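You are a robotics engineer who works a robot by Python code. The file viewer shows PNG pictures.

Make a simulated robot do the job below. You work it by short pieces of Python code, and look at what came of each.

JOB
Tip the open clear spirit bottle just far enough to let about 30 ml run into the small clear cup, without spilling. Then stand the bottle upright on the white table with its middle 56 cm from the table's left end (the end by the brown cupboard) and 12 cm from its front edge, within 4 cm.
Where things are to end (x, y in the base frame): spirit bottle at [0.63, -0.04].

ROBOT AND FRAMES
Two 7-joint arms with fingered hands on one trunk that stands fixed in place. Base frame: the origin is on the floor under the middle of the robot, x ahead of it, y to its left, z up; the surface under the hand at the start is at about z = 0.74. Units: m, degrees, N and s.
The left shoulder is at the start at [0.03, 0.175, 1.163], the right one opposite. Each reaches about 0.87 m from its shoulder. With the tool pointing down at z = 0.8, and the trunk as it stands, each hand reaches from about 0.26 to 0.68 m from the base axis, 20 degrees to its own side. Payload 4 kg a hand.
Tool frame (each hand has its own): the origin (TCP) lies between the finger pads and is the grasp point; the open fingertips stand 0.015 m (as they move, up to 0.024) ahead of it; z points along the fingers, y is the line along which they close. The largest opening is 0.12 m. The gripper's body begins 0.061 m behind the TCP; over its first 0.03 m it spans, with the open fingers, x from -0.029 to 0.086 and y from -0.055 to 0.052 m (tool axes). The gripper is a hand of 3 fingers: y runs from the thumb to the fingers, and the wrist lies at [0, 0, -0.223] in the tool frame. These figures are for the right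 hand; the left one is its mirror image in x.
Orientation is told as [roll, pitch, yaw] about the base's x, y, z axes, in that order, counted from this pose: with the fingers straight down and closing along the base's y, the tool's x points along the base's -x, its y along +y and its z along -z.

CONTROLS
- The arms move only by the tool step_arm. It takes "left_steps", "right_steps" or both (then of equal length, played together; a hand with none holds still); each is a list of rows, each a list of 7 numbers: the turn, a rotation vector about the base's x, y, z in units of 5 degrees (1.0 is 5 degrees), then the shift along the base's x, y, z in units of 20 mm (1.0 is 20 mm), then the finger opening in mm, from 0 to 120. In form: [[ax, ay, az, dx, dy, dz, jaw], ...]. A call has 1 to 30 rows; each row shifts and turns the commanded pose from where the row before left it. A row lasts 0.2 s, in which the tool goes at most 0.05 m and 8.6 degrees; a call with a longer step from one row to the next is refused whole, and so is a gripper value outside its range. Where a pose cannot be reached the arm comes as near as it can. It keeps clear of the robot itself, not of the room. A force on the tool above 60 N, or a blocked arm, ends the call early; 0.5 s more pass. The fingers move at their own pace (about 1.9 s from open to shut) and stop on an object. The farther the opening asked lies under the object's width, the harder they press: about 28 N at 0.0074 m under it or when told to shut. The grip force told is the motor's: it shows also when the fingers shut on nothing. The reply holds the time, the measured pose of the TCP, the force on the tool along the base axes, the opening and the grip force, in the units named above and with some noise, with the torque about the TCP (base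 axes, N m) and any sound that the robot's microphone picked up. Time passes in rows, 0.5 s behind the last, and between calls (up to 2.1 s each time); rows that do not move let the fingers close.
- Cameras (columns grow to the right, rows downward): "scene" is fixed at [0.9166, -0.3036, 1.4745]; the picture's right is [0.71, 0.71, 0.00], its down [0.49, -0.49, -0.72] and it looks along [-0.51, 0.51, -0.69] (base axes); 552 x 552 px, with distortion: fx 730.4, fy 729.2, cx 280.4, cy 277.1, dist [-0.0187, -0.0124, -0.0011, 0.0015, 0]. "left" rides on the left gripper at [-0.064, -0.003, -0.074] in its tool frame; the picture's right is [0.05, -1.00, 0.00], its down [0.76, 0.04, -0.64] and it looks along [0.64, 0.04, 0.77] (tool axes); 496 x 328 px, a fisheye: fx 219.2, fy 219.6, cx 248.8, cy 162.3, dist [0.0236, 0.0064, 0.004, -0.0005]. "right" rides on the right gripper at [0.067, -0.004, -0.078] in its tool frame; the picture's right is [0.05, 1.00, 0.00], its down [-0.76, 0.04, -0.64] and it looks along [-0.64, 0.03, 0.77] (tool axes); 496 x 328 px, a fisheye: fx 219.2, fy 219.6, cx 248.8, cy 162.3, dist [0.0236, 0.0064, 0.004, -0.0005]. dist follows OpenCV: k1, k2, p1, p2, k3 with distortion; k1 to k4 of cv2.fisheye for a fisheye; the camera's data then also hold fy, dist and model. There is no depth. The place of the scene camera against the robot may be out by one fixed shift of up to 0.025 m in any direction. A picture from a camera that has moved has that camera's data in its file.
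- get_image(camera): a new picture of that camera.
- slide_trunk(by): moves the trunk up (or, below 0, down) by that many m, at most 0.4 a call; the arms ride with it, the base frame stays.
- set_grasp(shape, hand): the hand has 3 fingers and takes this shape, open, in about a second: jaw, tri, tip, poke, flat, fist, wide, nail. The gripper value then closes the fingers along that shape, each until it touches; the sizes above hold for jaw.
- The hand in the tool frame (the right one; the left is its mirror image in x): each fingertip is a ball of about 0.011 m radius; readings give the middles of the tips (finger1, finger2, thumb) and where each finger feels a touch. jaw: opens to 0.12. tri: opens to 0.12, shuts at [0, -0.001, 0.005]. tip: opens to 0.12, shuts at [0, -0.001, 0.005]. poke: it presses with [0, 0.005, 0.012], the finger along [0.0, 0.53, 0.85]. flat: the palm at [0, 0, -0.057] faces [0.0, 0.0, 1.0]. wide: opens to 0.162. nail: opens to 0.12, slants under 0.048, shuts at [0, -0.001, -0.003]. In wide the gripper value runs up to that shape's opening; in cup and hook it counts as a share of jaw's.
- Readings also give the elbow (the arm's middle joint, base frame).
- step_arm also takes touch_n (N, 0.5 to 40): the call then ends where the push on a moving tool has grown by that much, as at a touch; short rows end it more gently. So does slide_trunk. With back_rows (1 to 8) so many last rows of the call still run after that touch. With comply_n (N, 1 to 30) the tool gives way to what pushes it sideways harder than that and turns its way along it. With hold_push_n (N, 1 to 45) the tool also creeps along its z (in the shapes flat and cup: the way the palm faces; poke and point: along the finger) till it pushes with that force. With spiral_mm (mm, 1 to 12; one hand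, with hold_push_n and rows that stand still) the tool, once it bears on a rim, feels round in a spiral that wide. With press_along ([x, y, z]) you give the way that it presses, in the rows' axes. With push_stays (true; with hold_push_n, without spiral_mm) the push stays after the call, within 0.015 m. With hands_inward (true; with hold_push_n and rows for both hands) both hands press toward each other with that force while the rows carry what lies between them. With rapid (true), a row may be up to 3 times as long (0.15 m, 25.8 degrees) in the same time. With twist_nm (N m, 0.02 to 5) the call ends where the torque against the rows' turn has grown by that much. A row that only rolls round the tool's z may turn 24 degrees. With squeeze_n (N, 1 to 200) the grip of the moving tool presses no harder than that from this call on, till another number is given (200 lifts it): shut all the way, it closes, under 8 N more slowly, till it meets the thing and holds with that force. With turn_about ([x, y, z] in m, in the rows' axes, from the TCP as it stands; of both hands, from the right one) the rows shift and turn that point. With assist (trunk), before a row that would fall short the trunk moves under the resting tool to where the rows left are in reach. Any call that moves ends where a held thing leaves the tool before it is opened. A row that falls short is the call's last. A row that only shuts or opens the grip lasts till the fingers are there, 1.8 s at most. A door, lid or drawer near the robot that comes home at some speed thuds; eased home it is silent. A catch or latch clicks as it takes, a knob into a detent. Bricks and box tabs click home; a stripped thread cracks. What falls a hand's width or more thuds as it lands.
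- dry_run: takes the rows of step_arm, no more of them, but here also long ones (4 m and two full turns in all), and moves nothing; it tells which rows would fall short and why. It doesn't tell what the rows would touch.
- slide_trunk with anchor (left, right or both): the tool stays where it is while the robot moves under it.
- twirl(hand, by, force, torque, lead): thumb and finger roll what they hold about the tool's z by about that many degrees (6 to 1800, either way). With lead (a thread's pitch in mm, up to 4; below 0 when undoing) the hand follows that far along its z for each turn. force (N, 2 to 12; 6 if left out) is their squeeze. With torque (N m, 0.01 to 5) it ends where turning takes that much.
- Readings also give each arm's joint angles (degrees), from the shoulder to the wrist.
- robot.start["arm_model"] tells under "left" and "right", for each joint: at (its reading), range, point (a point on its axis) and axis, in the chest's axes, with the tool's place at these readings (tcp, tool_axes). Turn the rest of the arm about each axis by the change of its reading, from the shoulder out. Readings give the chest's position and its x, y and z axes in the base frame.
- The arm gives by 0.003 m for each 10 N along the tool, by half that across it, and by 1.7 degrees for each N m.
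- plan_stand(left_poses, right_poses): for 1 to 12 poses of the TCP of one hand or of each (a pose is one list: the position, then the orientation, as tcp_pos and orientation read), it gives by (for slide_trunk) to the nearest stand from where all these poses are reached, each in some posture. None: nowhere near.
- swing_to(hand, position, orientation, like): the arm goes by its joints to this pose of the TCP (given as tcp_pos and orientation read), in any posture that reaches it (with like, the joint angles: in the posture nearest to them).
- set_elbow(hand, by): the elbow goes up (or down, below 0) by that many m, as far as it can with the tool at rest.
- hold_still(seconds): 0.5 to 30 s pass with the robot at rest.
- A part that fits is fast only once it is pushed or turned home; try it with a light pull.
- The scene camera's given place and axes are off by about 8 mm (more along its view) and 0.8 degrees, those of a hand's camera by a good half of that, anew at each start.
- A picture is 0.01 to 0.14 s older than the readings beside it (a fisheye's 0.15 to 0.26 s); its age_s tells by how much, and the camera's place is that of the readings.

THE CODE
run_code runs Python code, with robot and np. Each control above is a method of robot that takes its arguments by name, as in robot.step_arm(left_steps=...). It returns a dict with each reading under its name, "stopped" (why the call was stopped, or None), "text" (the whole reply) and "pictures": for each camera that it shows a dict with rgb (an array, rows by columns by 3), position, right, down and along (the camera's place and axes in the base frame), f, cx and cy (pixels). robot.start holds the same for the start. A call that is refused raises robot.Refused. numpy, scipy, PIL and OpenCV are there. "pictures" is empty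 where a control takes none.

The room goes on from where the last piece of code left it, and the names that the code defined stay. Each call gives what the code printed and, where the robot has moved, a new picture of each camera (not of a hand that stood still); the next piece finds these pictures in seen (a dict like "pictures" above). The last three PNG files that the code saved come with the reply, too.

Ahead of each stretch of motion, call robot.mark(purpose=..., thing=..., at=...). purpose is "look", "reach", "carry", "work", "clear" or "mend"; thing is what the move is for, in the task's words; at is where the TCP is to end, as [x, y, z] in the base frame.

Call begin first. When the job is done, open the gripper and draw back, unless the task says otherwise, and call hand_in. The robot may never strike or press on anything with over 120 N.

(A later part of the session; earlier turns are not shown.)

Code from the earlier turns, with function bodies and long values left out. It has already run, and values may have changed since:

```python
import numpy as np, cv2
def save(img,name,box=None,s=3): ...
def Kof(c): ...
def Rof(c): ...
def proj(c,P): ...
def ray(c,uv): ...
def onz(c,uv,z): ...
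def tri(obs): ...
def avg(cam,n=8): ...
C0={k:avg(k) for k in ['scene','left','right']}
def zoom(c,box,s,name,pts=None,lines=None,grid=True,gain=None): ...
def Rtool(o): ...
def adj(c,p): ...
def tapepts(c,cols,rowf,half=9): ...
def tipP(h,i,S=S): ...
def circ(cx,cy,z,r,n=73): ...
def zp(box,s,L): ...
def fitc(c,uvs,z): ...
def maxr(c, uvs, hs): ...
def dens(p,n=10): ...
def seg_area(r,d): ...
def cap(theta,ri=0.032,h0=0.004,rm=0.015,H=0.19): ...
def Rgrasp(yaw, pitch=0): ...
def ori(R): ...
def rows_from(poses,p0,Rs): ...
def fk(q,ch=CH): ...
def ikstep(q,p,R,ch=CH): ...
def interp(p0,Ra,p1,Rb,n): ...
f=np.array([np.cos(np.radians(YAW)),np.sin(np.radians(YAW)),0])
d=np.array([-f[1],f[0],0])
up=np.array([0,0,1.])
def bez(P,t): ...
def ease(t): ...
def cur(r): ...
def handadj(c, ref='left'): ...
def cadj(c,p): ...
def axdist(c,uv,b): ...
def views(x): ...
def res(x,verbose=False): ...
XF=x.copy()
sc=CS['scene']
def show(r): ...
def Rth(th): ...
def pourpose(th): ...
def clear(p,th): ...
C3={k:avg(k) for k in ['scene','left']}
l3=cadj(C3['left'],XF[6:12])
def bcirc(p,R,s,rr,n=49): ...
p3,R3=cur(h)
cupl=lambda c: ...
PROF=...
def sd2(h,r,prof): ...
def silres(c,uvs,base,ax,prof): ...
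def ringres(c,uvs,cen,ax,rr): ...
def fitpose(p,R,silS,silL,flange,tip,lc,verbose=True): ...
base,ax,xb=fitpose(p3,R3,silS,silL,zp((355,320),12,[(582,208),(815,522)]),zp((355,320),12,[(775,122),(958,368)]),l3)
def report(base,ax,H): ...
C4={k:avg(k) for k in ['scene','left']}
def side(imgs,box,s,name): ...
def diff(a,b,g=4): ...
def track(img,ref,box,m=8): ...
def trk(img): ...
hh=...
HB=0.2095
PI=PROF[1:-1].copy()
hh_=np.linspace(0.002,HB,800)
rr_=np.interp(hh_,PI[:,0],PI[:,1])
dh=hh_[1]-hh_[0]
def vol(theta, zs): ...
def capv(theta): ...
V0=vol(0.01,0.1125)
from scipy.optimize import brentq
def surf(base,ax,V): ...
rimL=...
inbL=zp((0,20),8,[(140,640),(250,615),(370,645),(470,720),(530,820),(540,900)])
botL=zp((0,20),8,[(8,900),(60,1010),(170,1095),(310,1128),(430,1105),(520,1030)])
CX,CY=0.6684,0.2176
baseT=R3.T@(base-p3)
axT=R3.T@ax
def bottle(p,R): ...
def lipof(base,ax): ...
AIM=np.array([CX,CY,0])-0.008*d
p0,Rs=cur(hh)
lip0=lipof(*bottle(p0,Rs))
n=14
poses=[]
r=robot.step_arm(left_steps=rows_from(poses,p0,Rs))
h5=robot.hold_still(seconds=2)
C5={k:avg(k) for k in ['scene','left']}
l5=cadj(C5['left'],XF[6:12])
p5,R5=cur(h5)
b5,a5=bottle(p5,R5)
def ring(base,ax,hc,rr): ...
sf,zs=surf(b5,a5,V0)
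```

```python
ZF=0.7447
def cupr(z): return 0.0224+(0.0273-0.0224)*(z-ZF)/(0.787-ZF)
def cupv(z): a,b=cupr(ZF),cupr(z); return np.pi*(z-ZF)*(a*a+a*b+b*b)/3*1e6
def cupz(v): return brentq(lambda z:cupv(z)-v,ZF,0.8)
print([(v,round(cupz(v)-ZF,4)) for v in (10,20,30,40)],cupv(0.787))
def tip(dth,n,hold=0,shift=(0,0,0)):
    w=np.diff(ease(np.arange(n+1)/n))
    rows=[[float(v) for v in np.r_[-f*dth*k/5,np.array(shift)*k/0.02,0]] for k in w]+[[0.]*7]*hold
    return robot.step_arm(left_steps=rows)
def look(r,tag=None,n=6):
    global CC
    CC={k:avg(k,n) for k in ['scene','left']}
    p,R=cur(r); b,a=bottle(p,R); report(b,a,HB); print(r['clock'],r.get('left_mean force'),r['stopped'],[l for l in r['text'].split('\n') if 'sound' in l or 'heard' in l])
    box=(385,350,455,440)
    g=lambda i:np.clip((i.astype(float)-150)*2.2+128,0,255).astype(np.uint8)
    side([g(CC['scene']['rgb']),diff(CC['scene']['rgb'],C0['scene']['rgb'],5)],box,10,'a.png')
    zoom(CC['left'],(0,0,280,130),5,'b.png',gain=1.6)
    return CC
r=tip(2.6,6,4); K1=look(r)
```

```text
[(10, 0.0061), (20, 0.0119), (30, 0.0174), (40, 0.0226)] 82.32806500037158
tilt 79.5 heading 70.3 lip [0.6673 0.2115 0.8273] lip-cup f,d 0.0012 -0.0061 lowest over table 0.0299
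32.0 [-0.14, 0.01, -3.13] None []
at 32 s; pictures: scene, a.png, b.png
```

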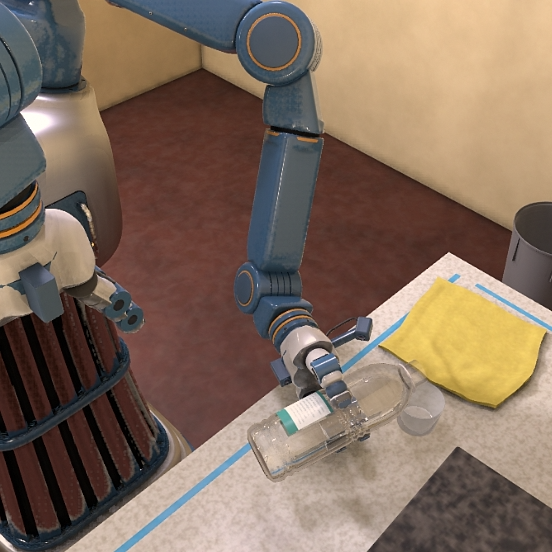

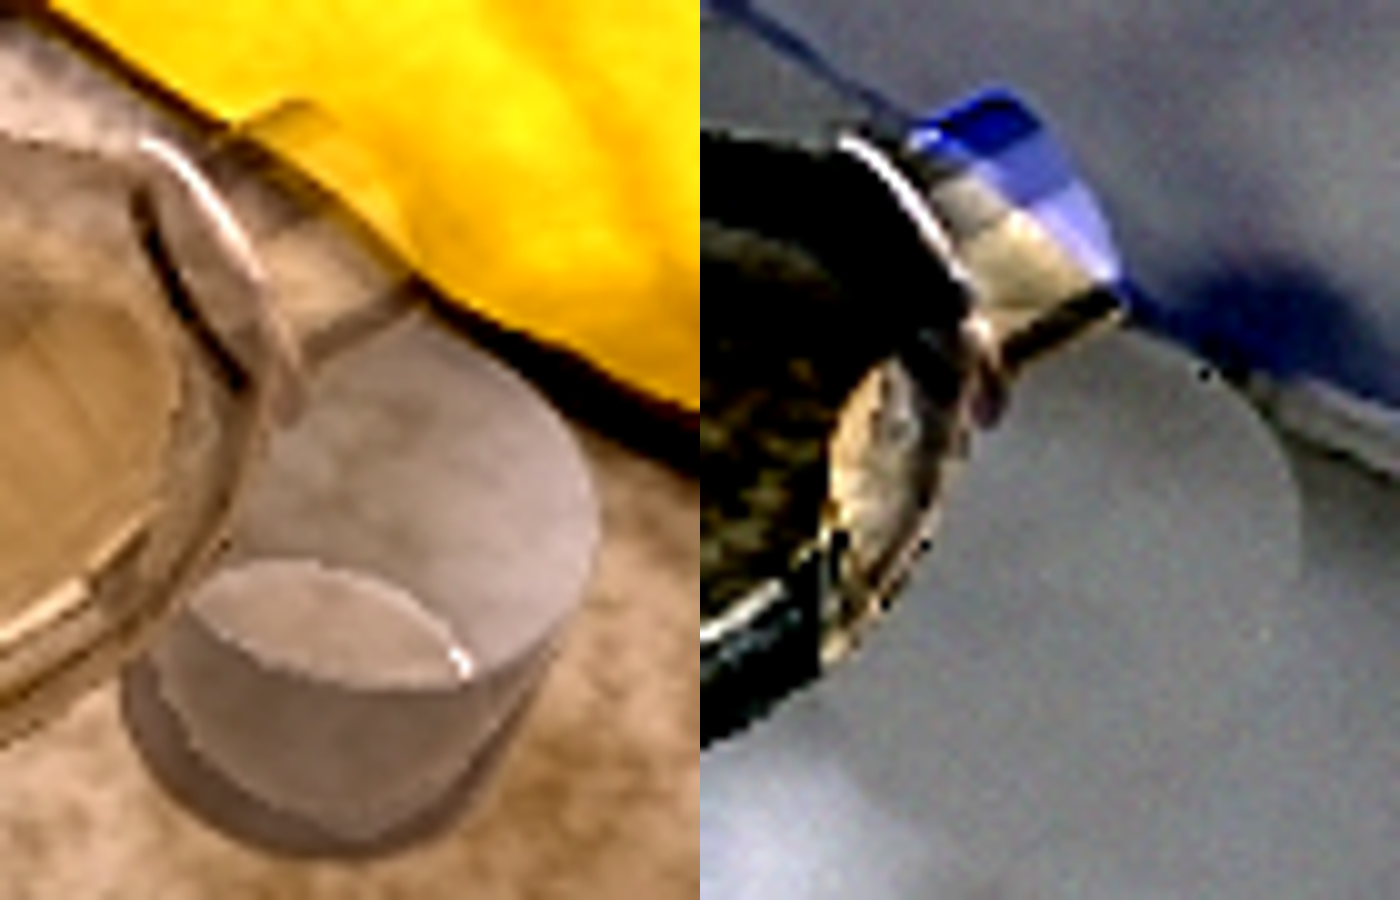

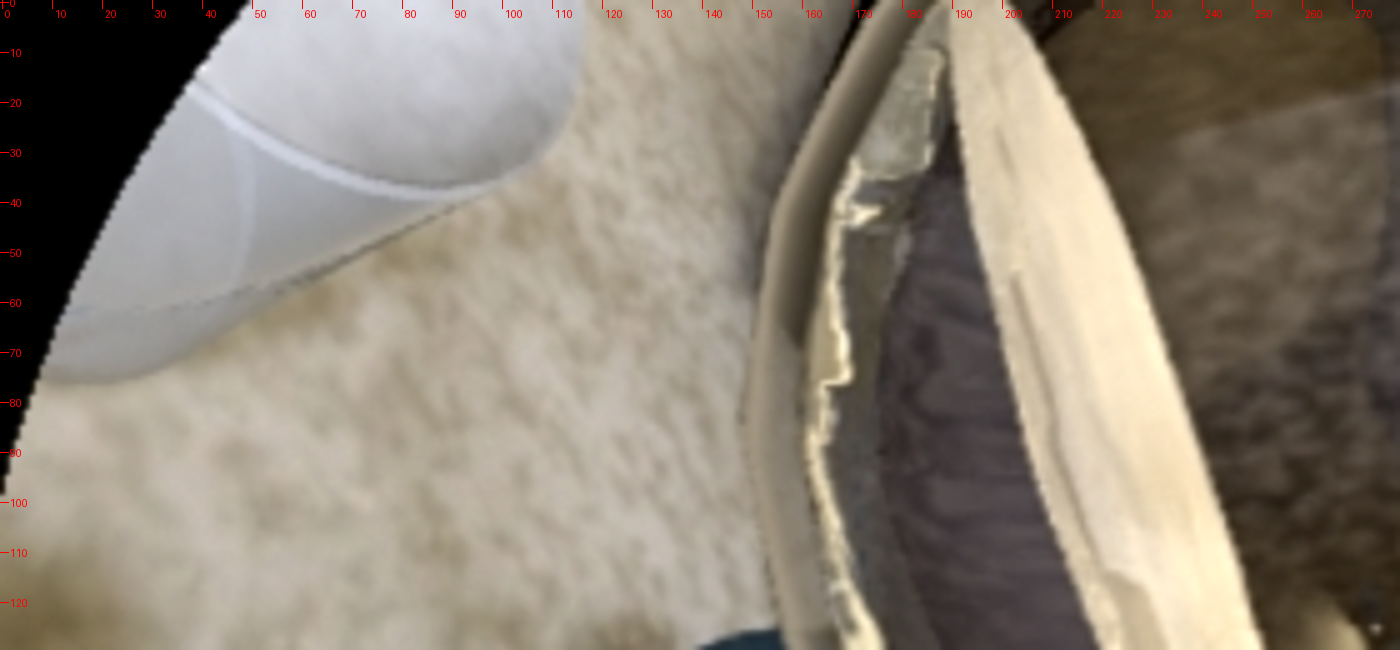

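```python
r=tip(1.0,3,4); K2=look(r)
```

```text
tilt 80.8 heading 70.5 lip [0.6654 0.2118 0.8256] lip-cup f,d -0.0006 -0.0065 lowest over table 0.0324
33.9 [0.05, 0.24, -3.26] None []
at 34 s; pictures: scene, a.png, b.png
```

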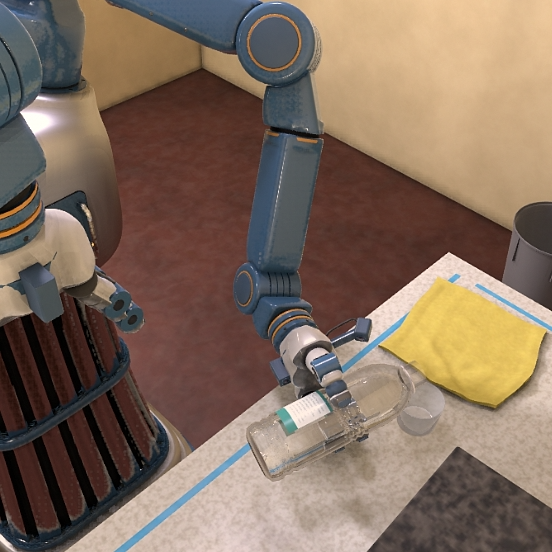

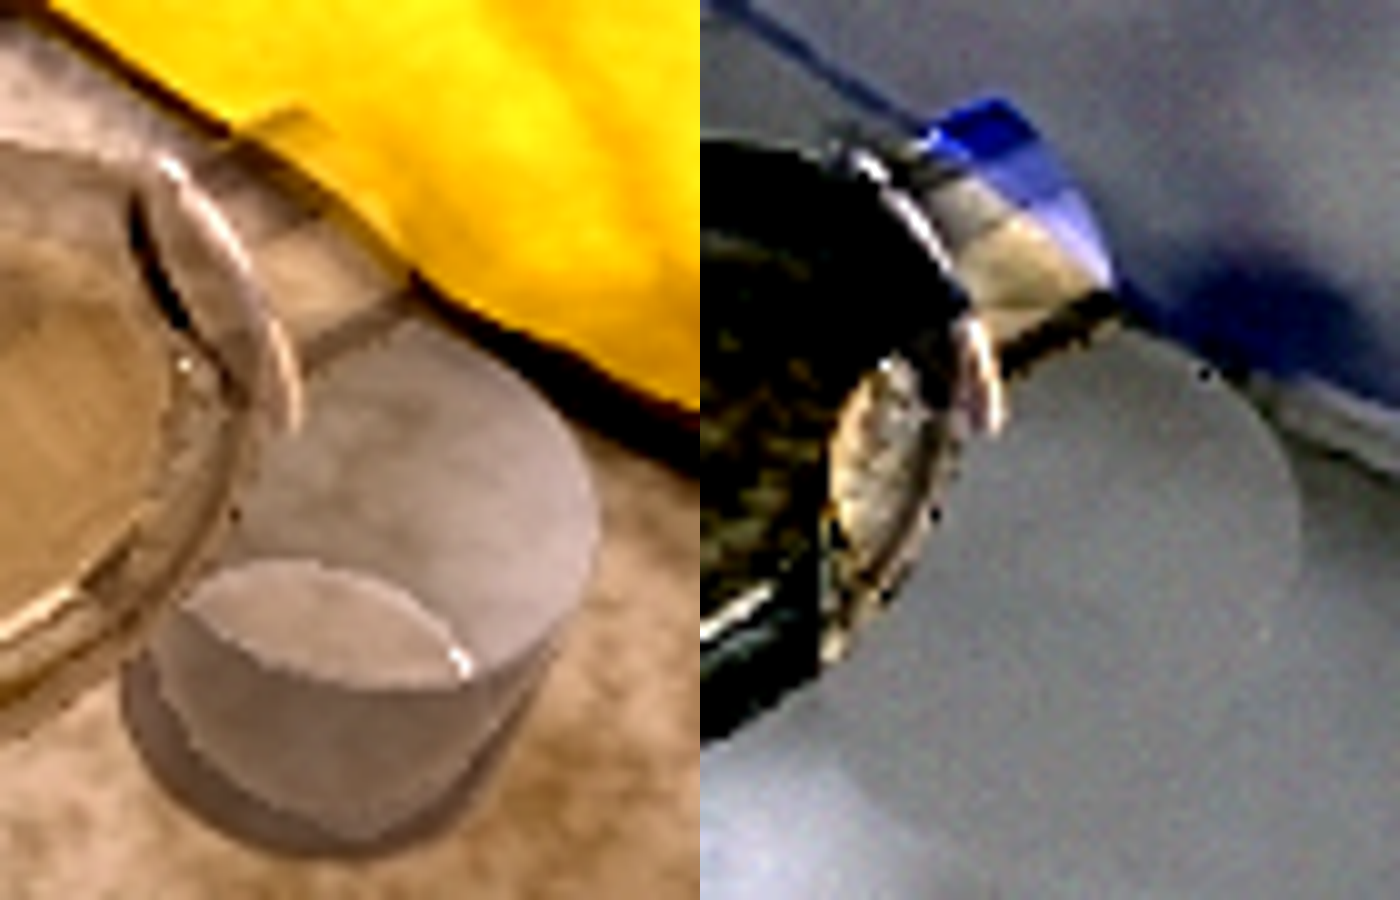

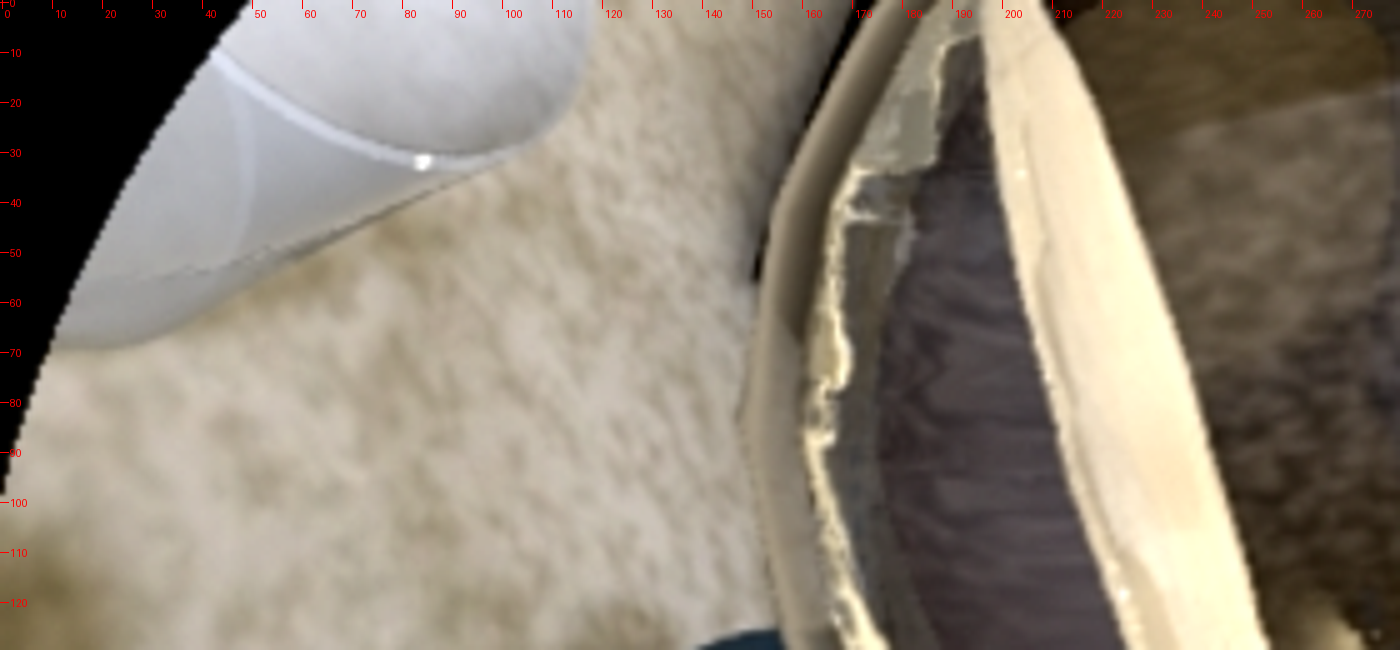

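```python
r=tip(0.8,3,3); K3=look(r)
```

```text
tilt 81.8 heading 70.5 lip [0.6658 0.2115 0.823 ] lip-cup f,d -0.0002 -0.0066 lowest over table 0.0332
35.3 [0.11, -0.14, -3.06] None []
at 36 s; pictures: scene, a.png, b.png
```

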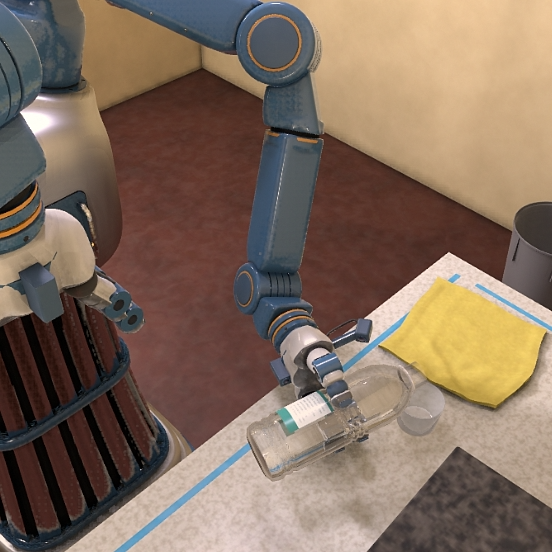

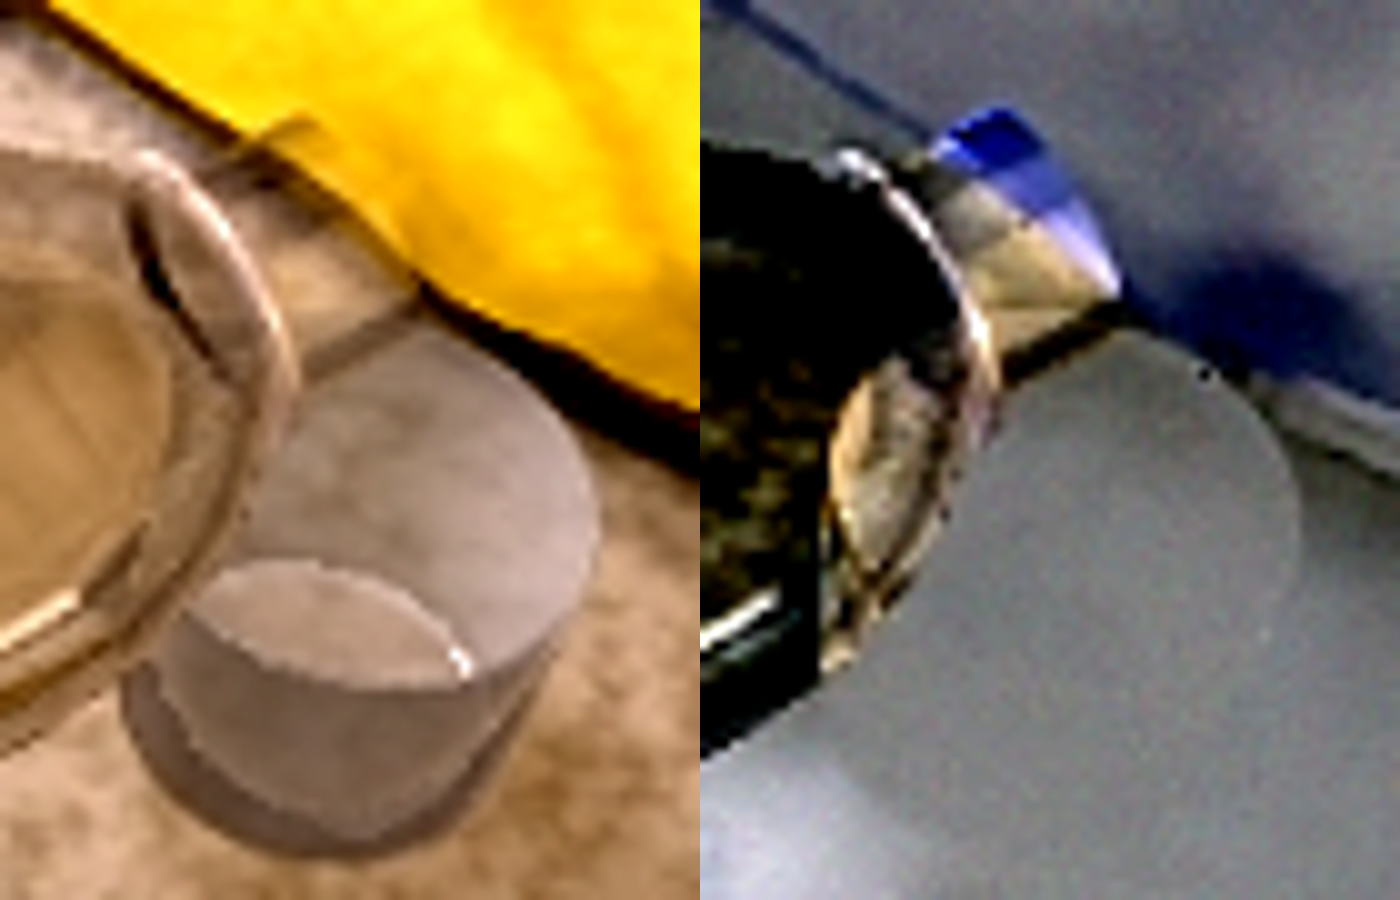

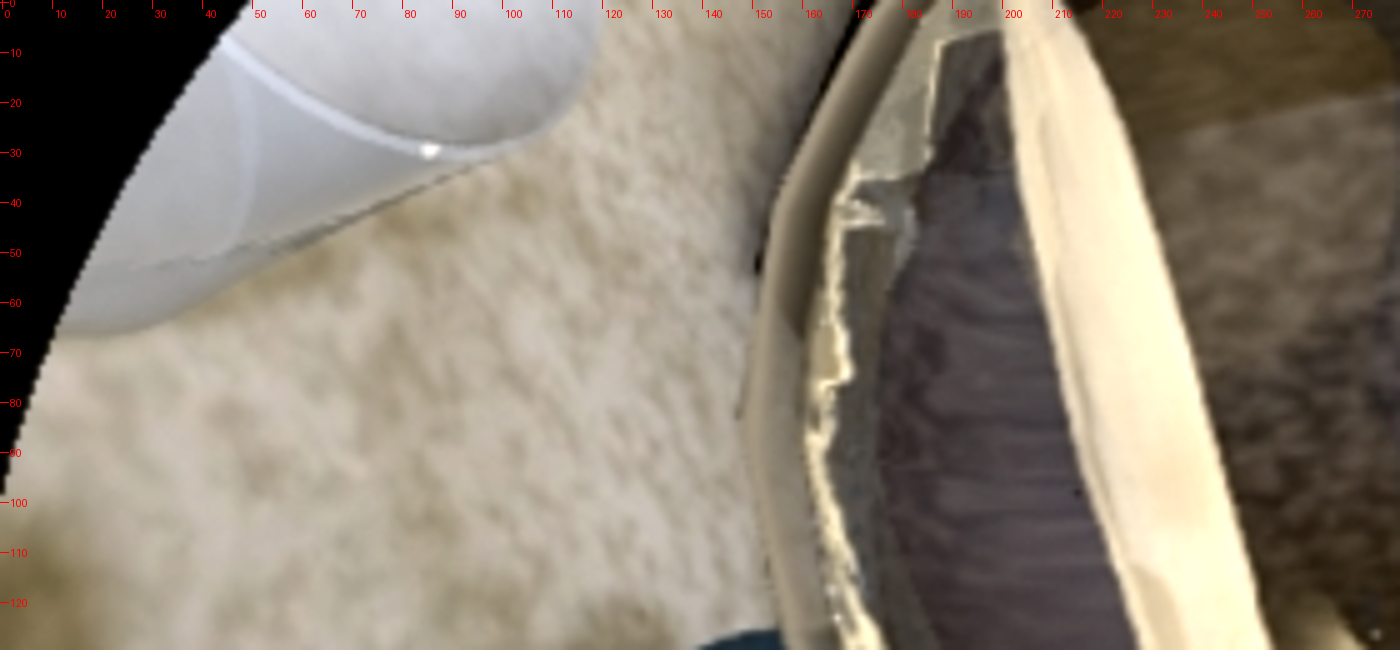

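```python
r=tip(0.8,3,3); K4=look(r)
```

```text
tilt 82.0 heading 70.3 lip [0.6672 0.2119 0.8215] lip-cup f,d 0.001 -0.0057 lowest over table 0.0323
37.1 [0.0, 0.11, -3.75] None []
at 38 s; pictures: scene, a.png, b.png
```

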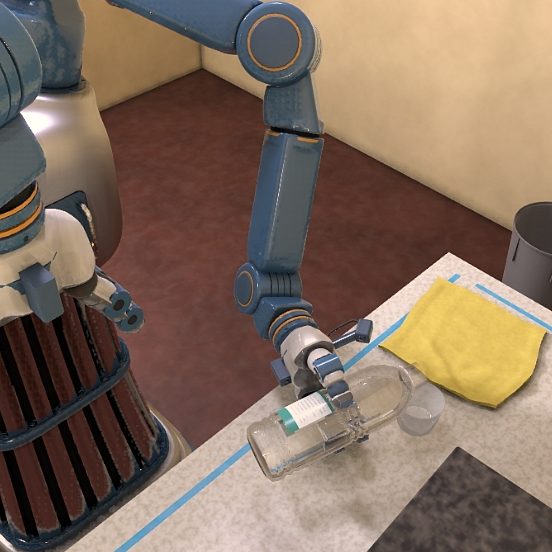

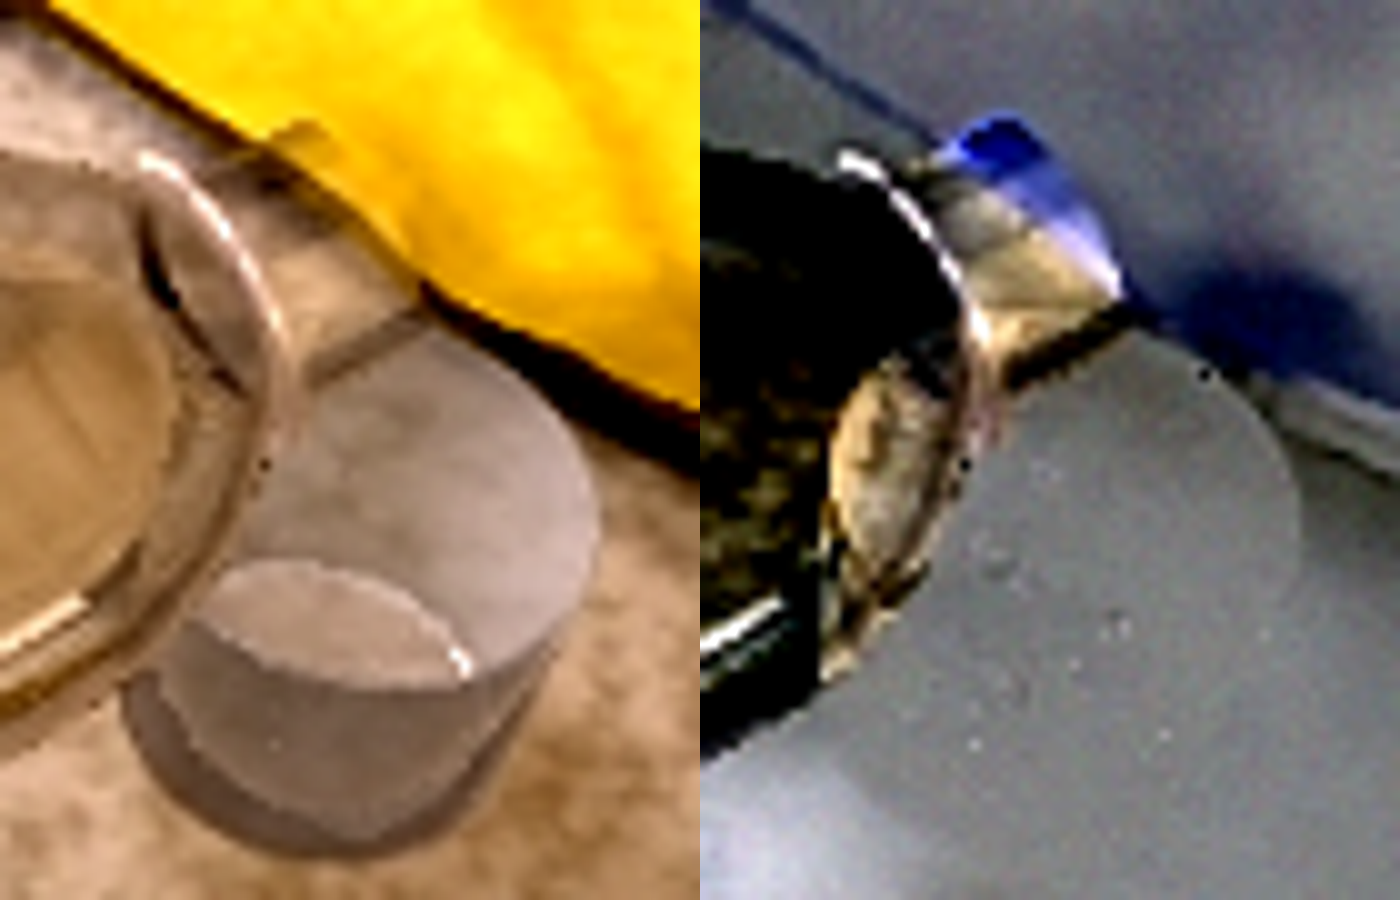

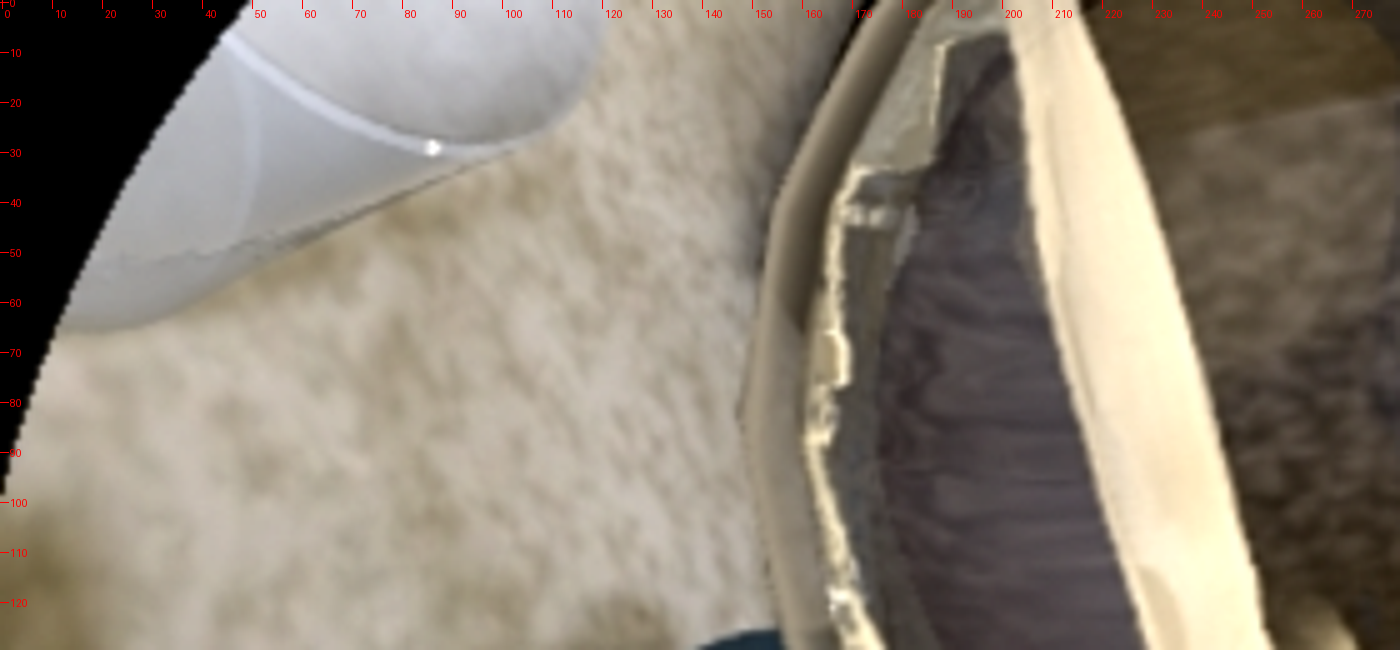

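```python
r=tip(0.8,3,3); K5=look(r)
```

```text
tilt 82.9 heading 70.4 lip [0.6667 0.2118 0.8202] lip-cup f,d 0.0006 -0.0061 lowest over table 0.0339
41.2 [-0.13, 0.18, -2.89] None []
at 42 s; pictures: scene, a.png, b.png
```

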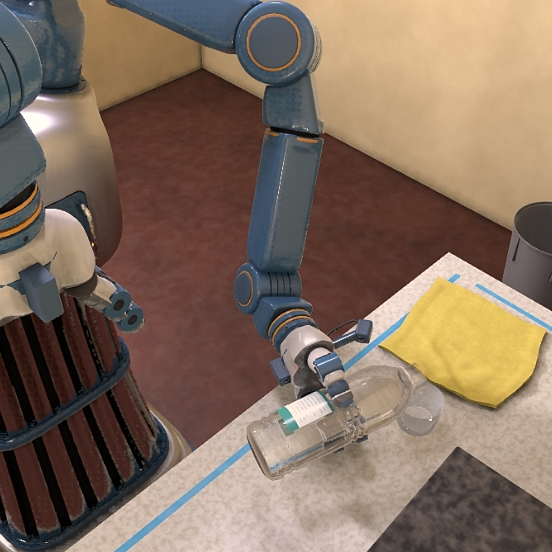

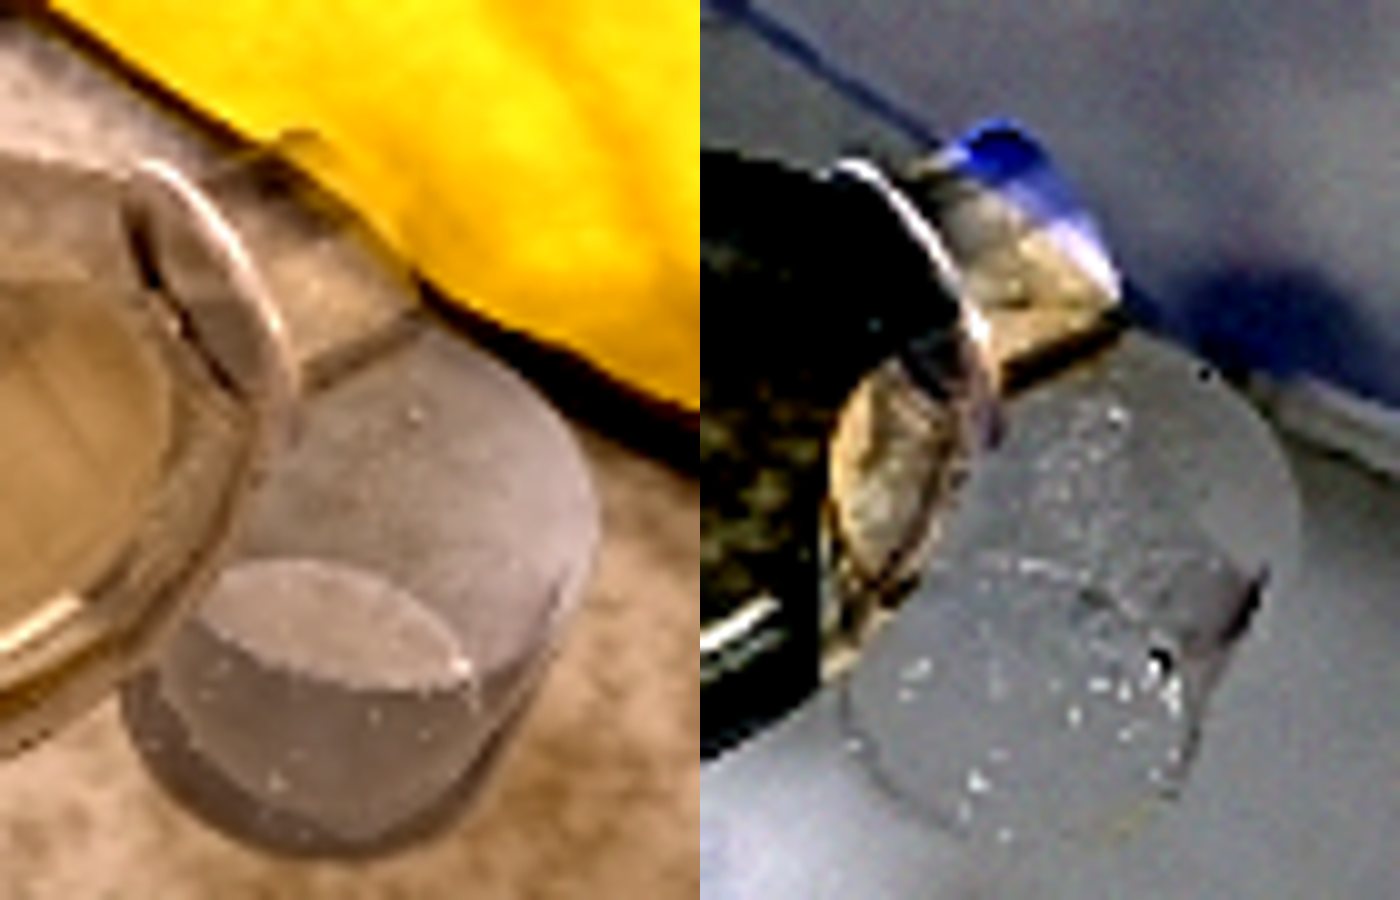

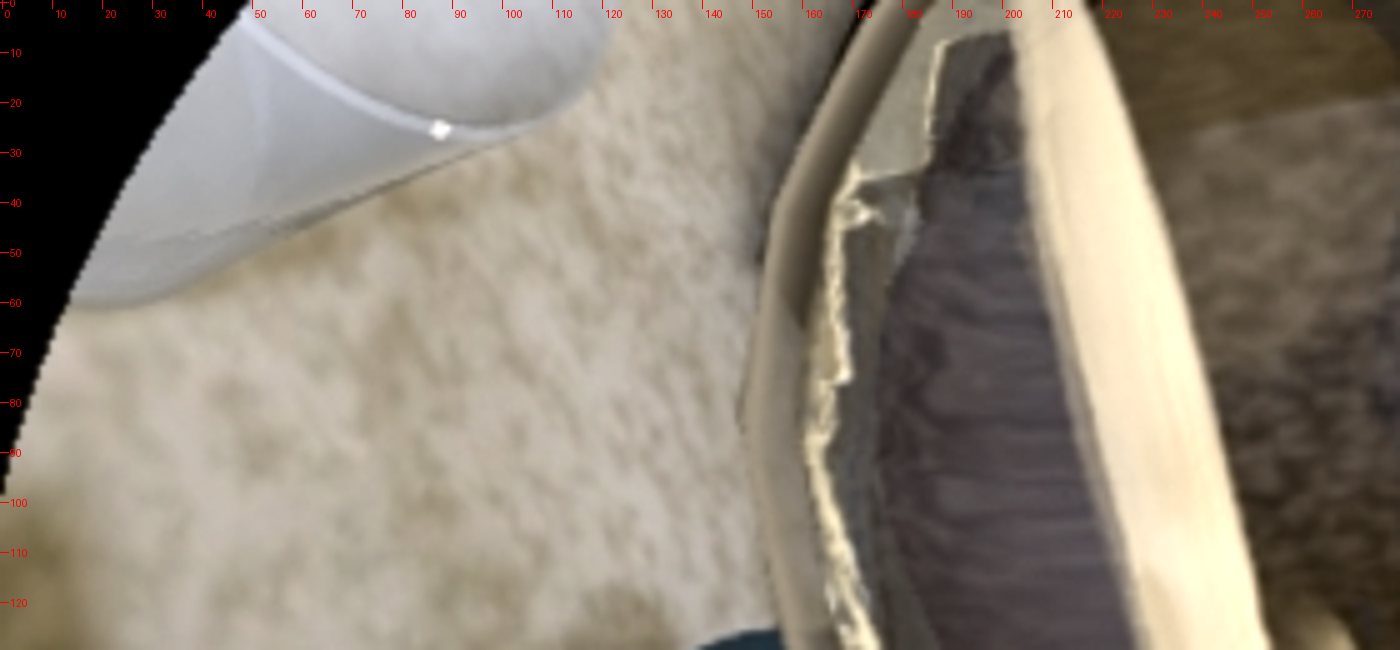

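```python
def lv(c,vs): return [proj(c,circ(CX,CY,cupz(v),cupr(cupz(v)))) for v in vs]
def look2(n=4,vs=(0.01,10,20,30)):
    global CC
    CC={k:avg(k,n) for k in ['scene','left']}
    box=(390,375,450,440)
    g=lambda i:np.clip((i.astype(float)-150)*3+128,0,255).astype(np.uint8)
    side([g(CC['scene']['rgb']),diff(CC['scene']['rgb'],K3['scene']['rgb'],7)],box,12,'a.png')
    zoom(CC['left'],(0,0,130,80),10,'b.png',gain=3)
    zoom(CC['scene'],box,14,'c.png',gain=3,lines=lv(sc,vs))
    return CC
K6=look2()
```

```text
at 44 s; pictures: a.png, b.png, c.png
```

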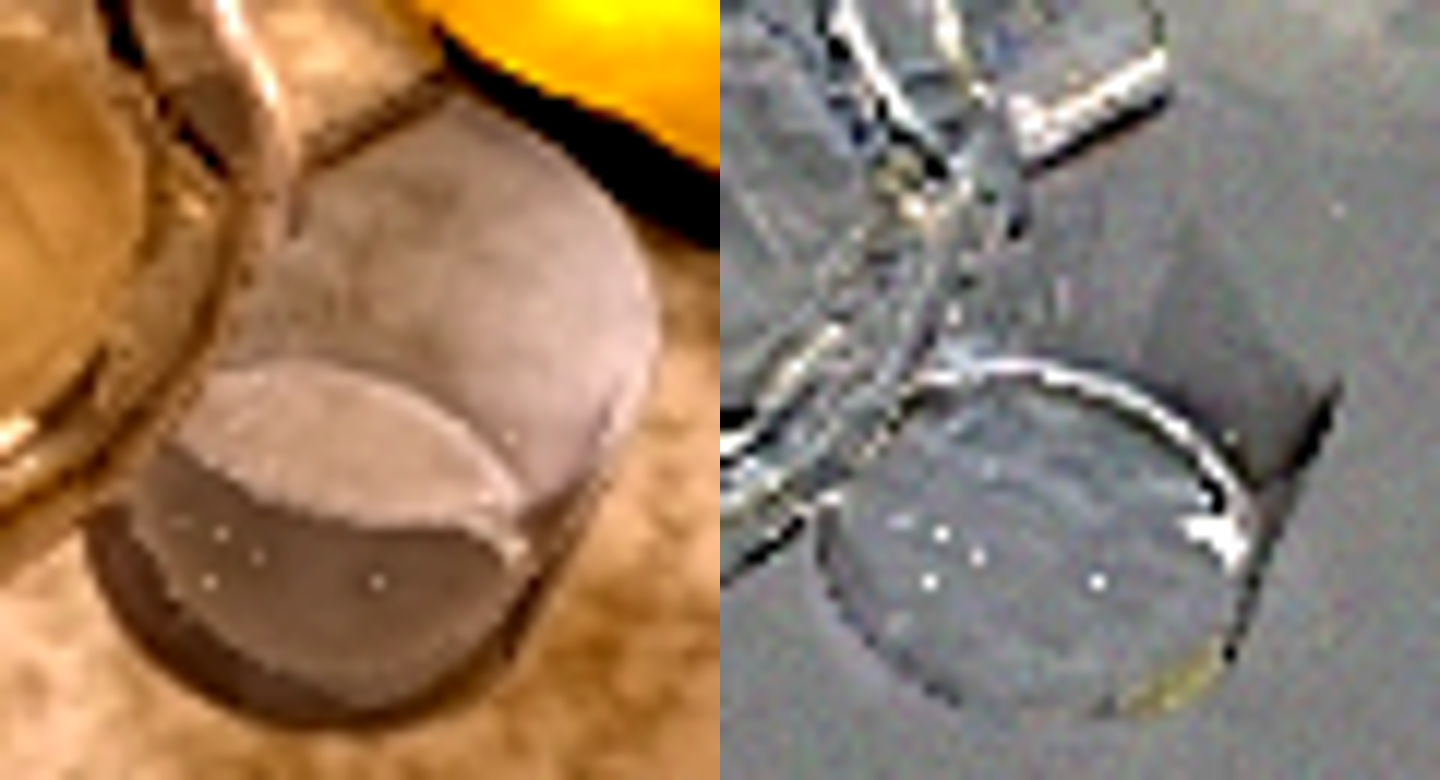

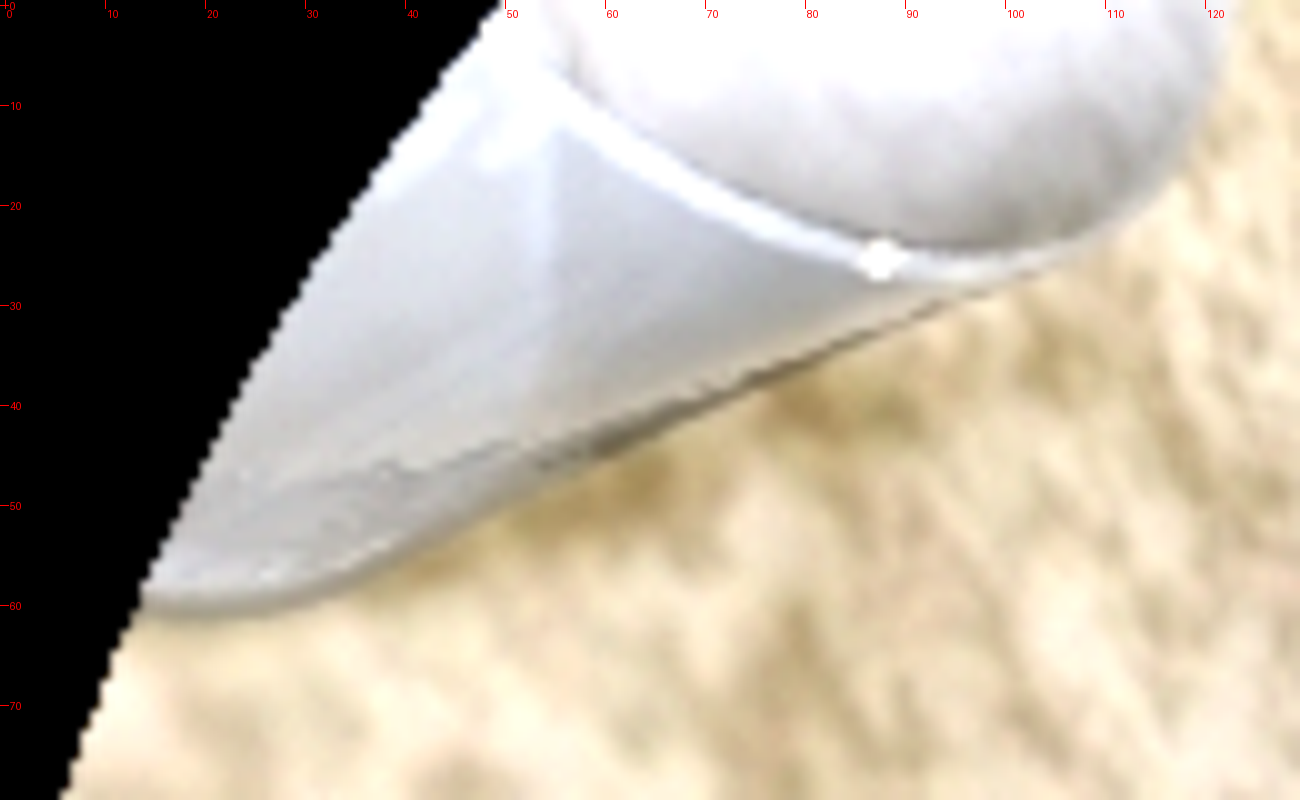

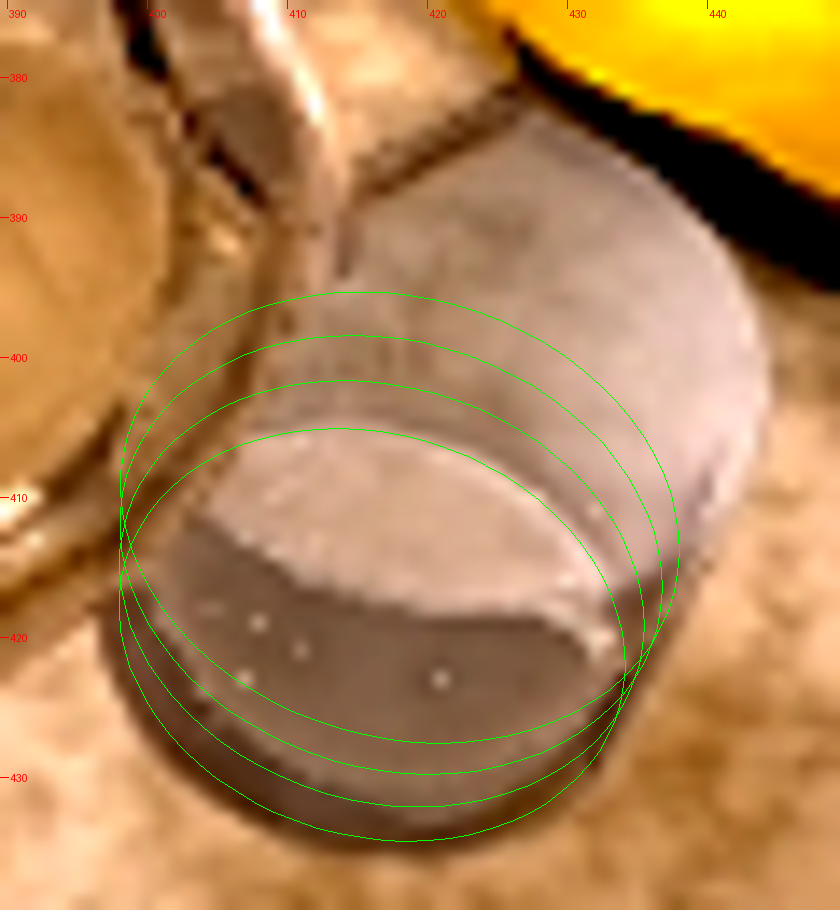

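```python
def levelprof(img,ref):
    g=img.astype(float).mean(2)-ref.astype(float).mean(2); out=[]
    vs=np.arange(-4,46,1.0)
    from scipy.ndimage import map_coordinates
    for v in vs:
        z=cupz(max(v,0.01))+min(v,0)*0.00063; a=np.radians(np.linspace(62,122,25))
        U=proj(sc,np.c_[CX+cupr(z)*np.cos(a),CY+cupr(z)*np.sin(a),np.full(25,z)])
        out.append(map_coordinates(g,[U[:,1],U[:,0]],order=1).mean())
    return vs,np.array(out)
def lp(c):
    vs,o=levelprof(c['scene']['rgb'],K3['scene']['rgb']); k=np.diff(o).argmin(); print('edge at',vs[k]+.5,'peak',vs[o.argmax()],np.round(o).astype(int).tolist())
lp(K6)
vs,o=levelprof(K3['scene']['rgb'],0*K3['scene']['rgb']); print('empty',np.round(o).astype(int).tolist())
r=tip(1.0,3,2); report(*bottle(*cur(r)),HB); K7=look2(3); lp(K7)
```

```text
edge at 1.5 peak -1.0 [-10, -3, 5, 10, 10, 5, -2, -7, -9, -9, -8, -7, -6, -5, -5, -5, -4, -4, -4, -4, -3, -3, -3, -3, -3, -2, -2, -2, -2, -2, -2, -2, -2, -2, -2, -2, -2, -2, -2, -2, -1, -1, -1, -1, -1, -1, -1, 0, 0, 0]
empty [177, 172, 165, 159, 155, 153, 153, 154, 155, 156, 156, 156, 156, 156, 156, 156, 156, 156, 156, 157, 157, 158, 158, 159, 159, 159, 160, 160, 160, 160, 160, 160, 160, 160, 160, 161, 161, 161, 161, 160, 160, 160, 159, 159, 158, 158, 158, 158, 157, 157]
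tilt 84.0 heading 70.4 lip [0.6672 0.2115 0.8173] lip-cup f,d 0.0011 -0.0061 lowest over table 0.0348
edge at 4.5 peak 1.0 [-12, -8, -2, 4, 7, 9, 8, 6, 2, -1, -4, -5, -6, -6, -5, -5, -5, -5, -5, -5, -5, -5, -5, -4, -4, -3, -3, -3, -2, -2, -2, -2, -2, -3, -3, -3, -3, -3, -2, -2, -1, 0, 0, -1, -1, -2, -2, -2, -3, -2]
at 48 s; pictures: scene, a.png, b.png, c.png
```

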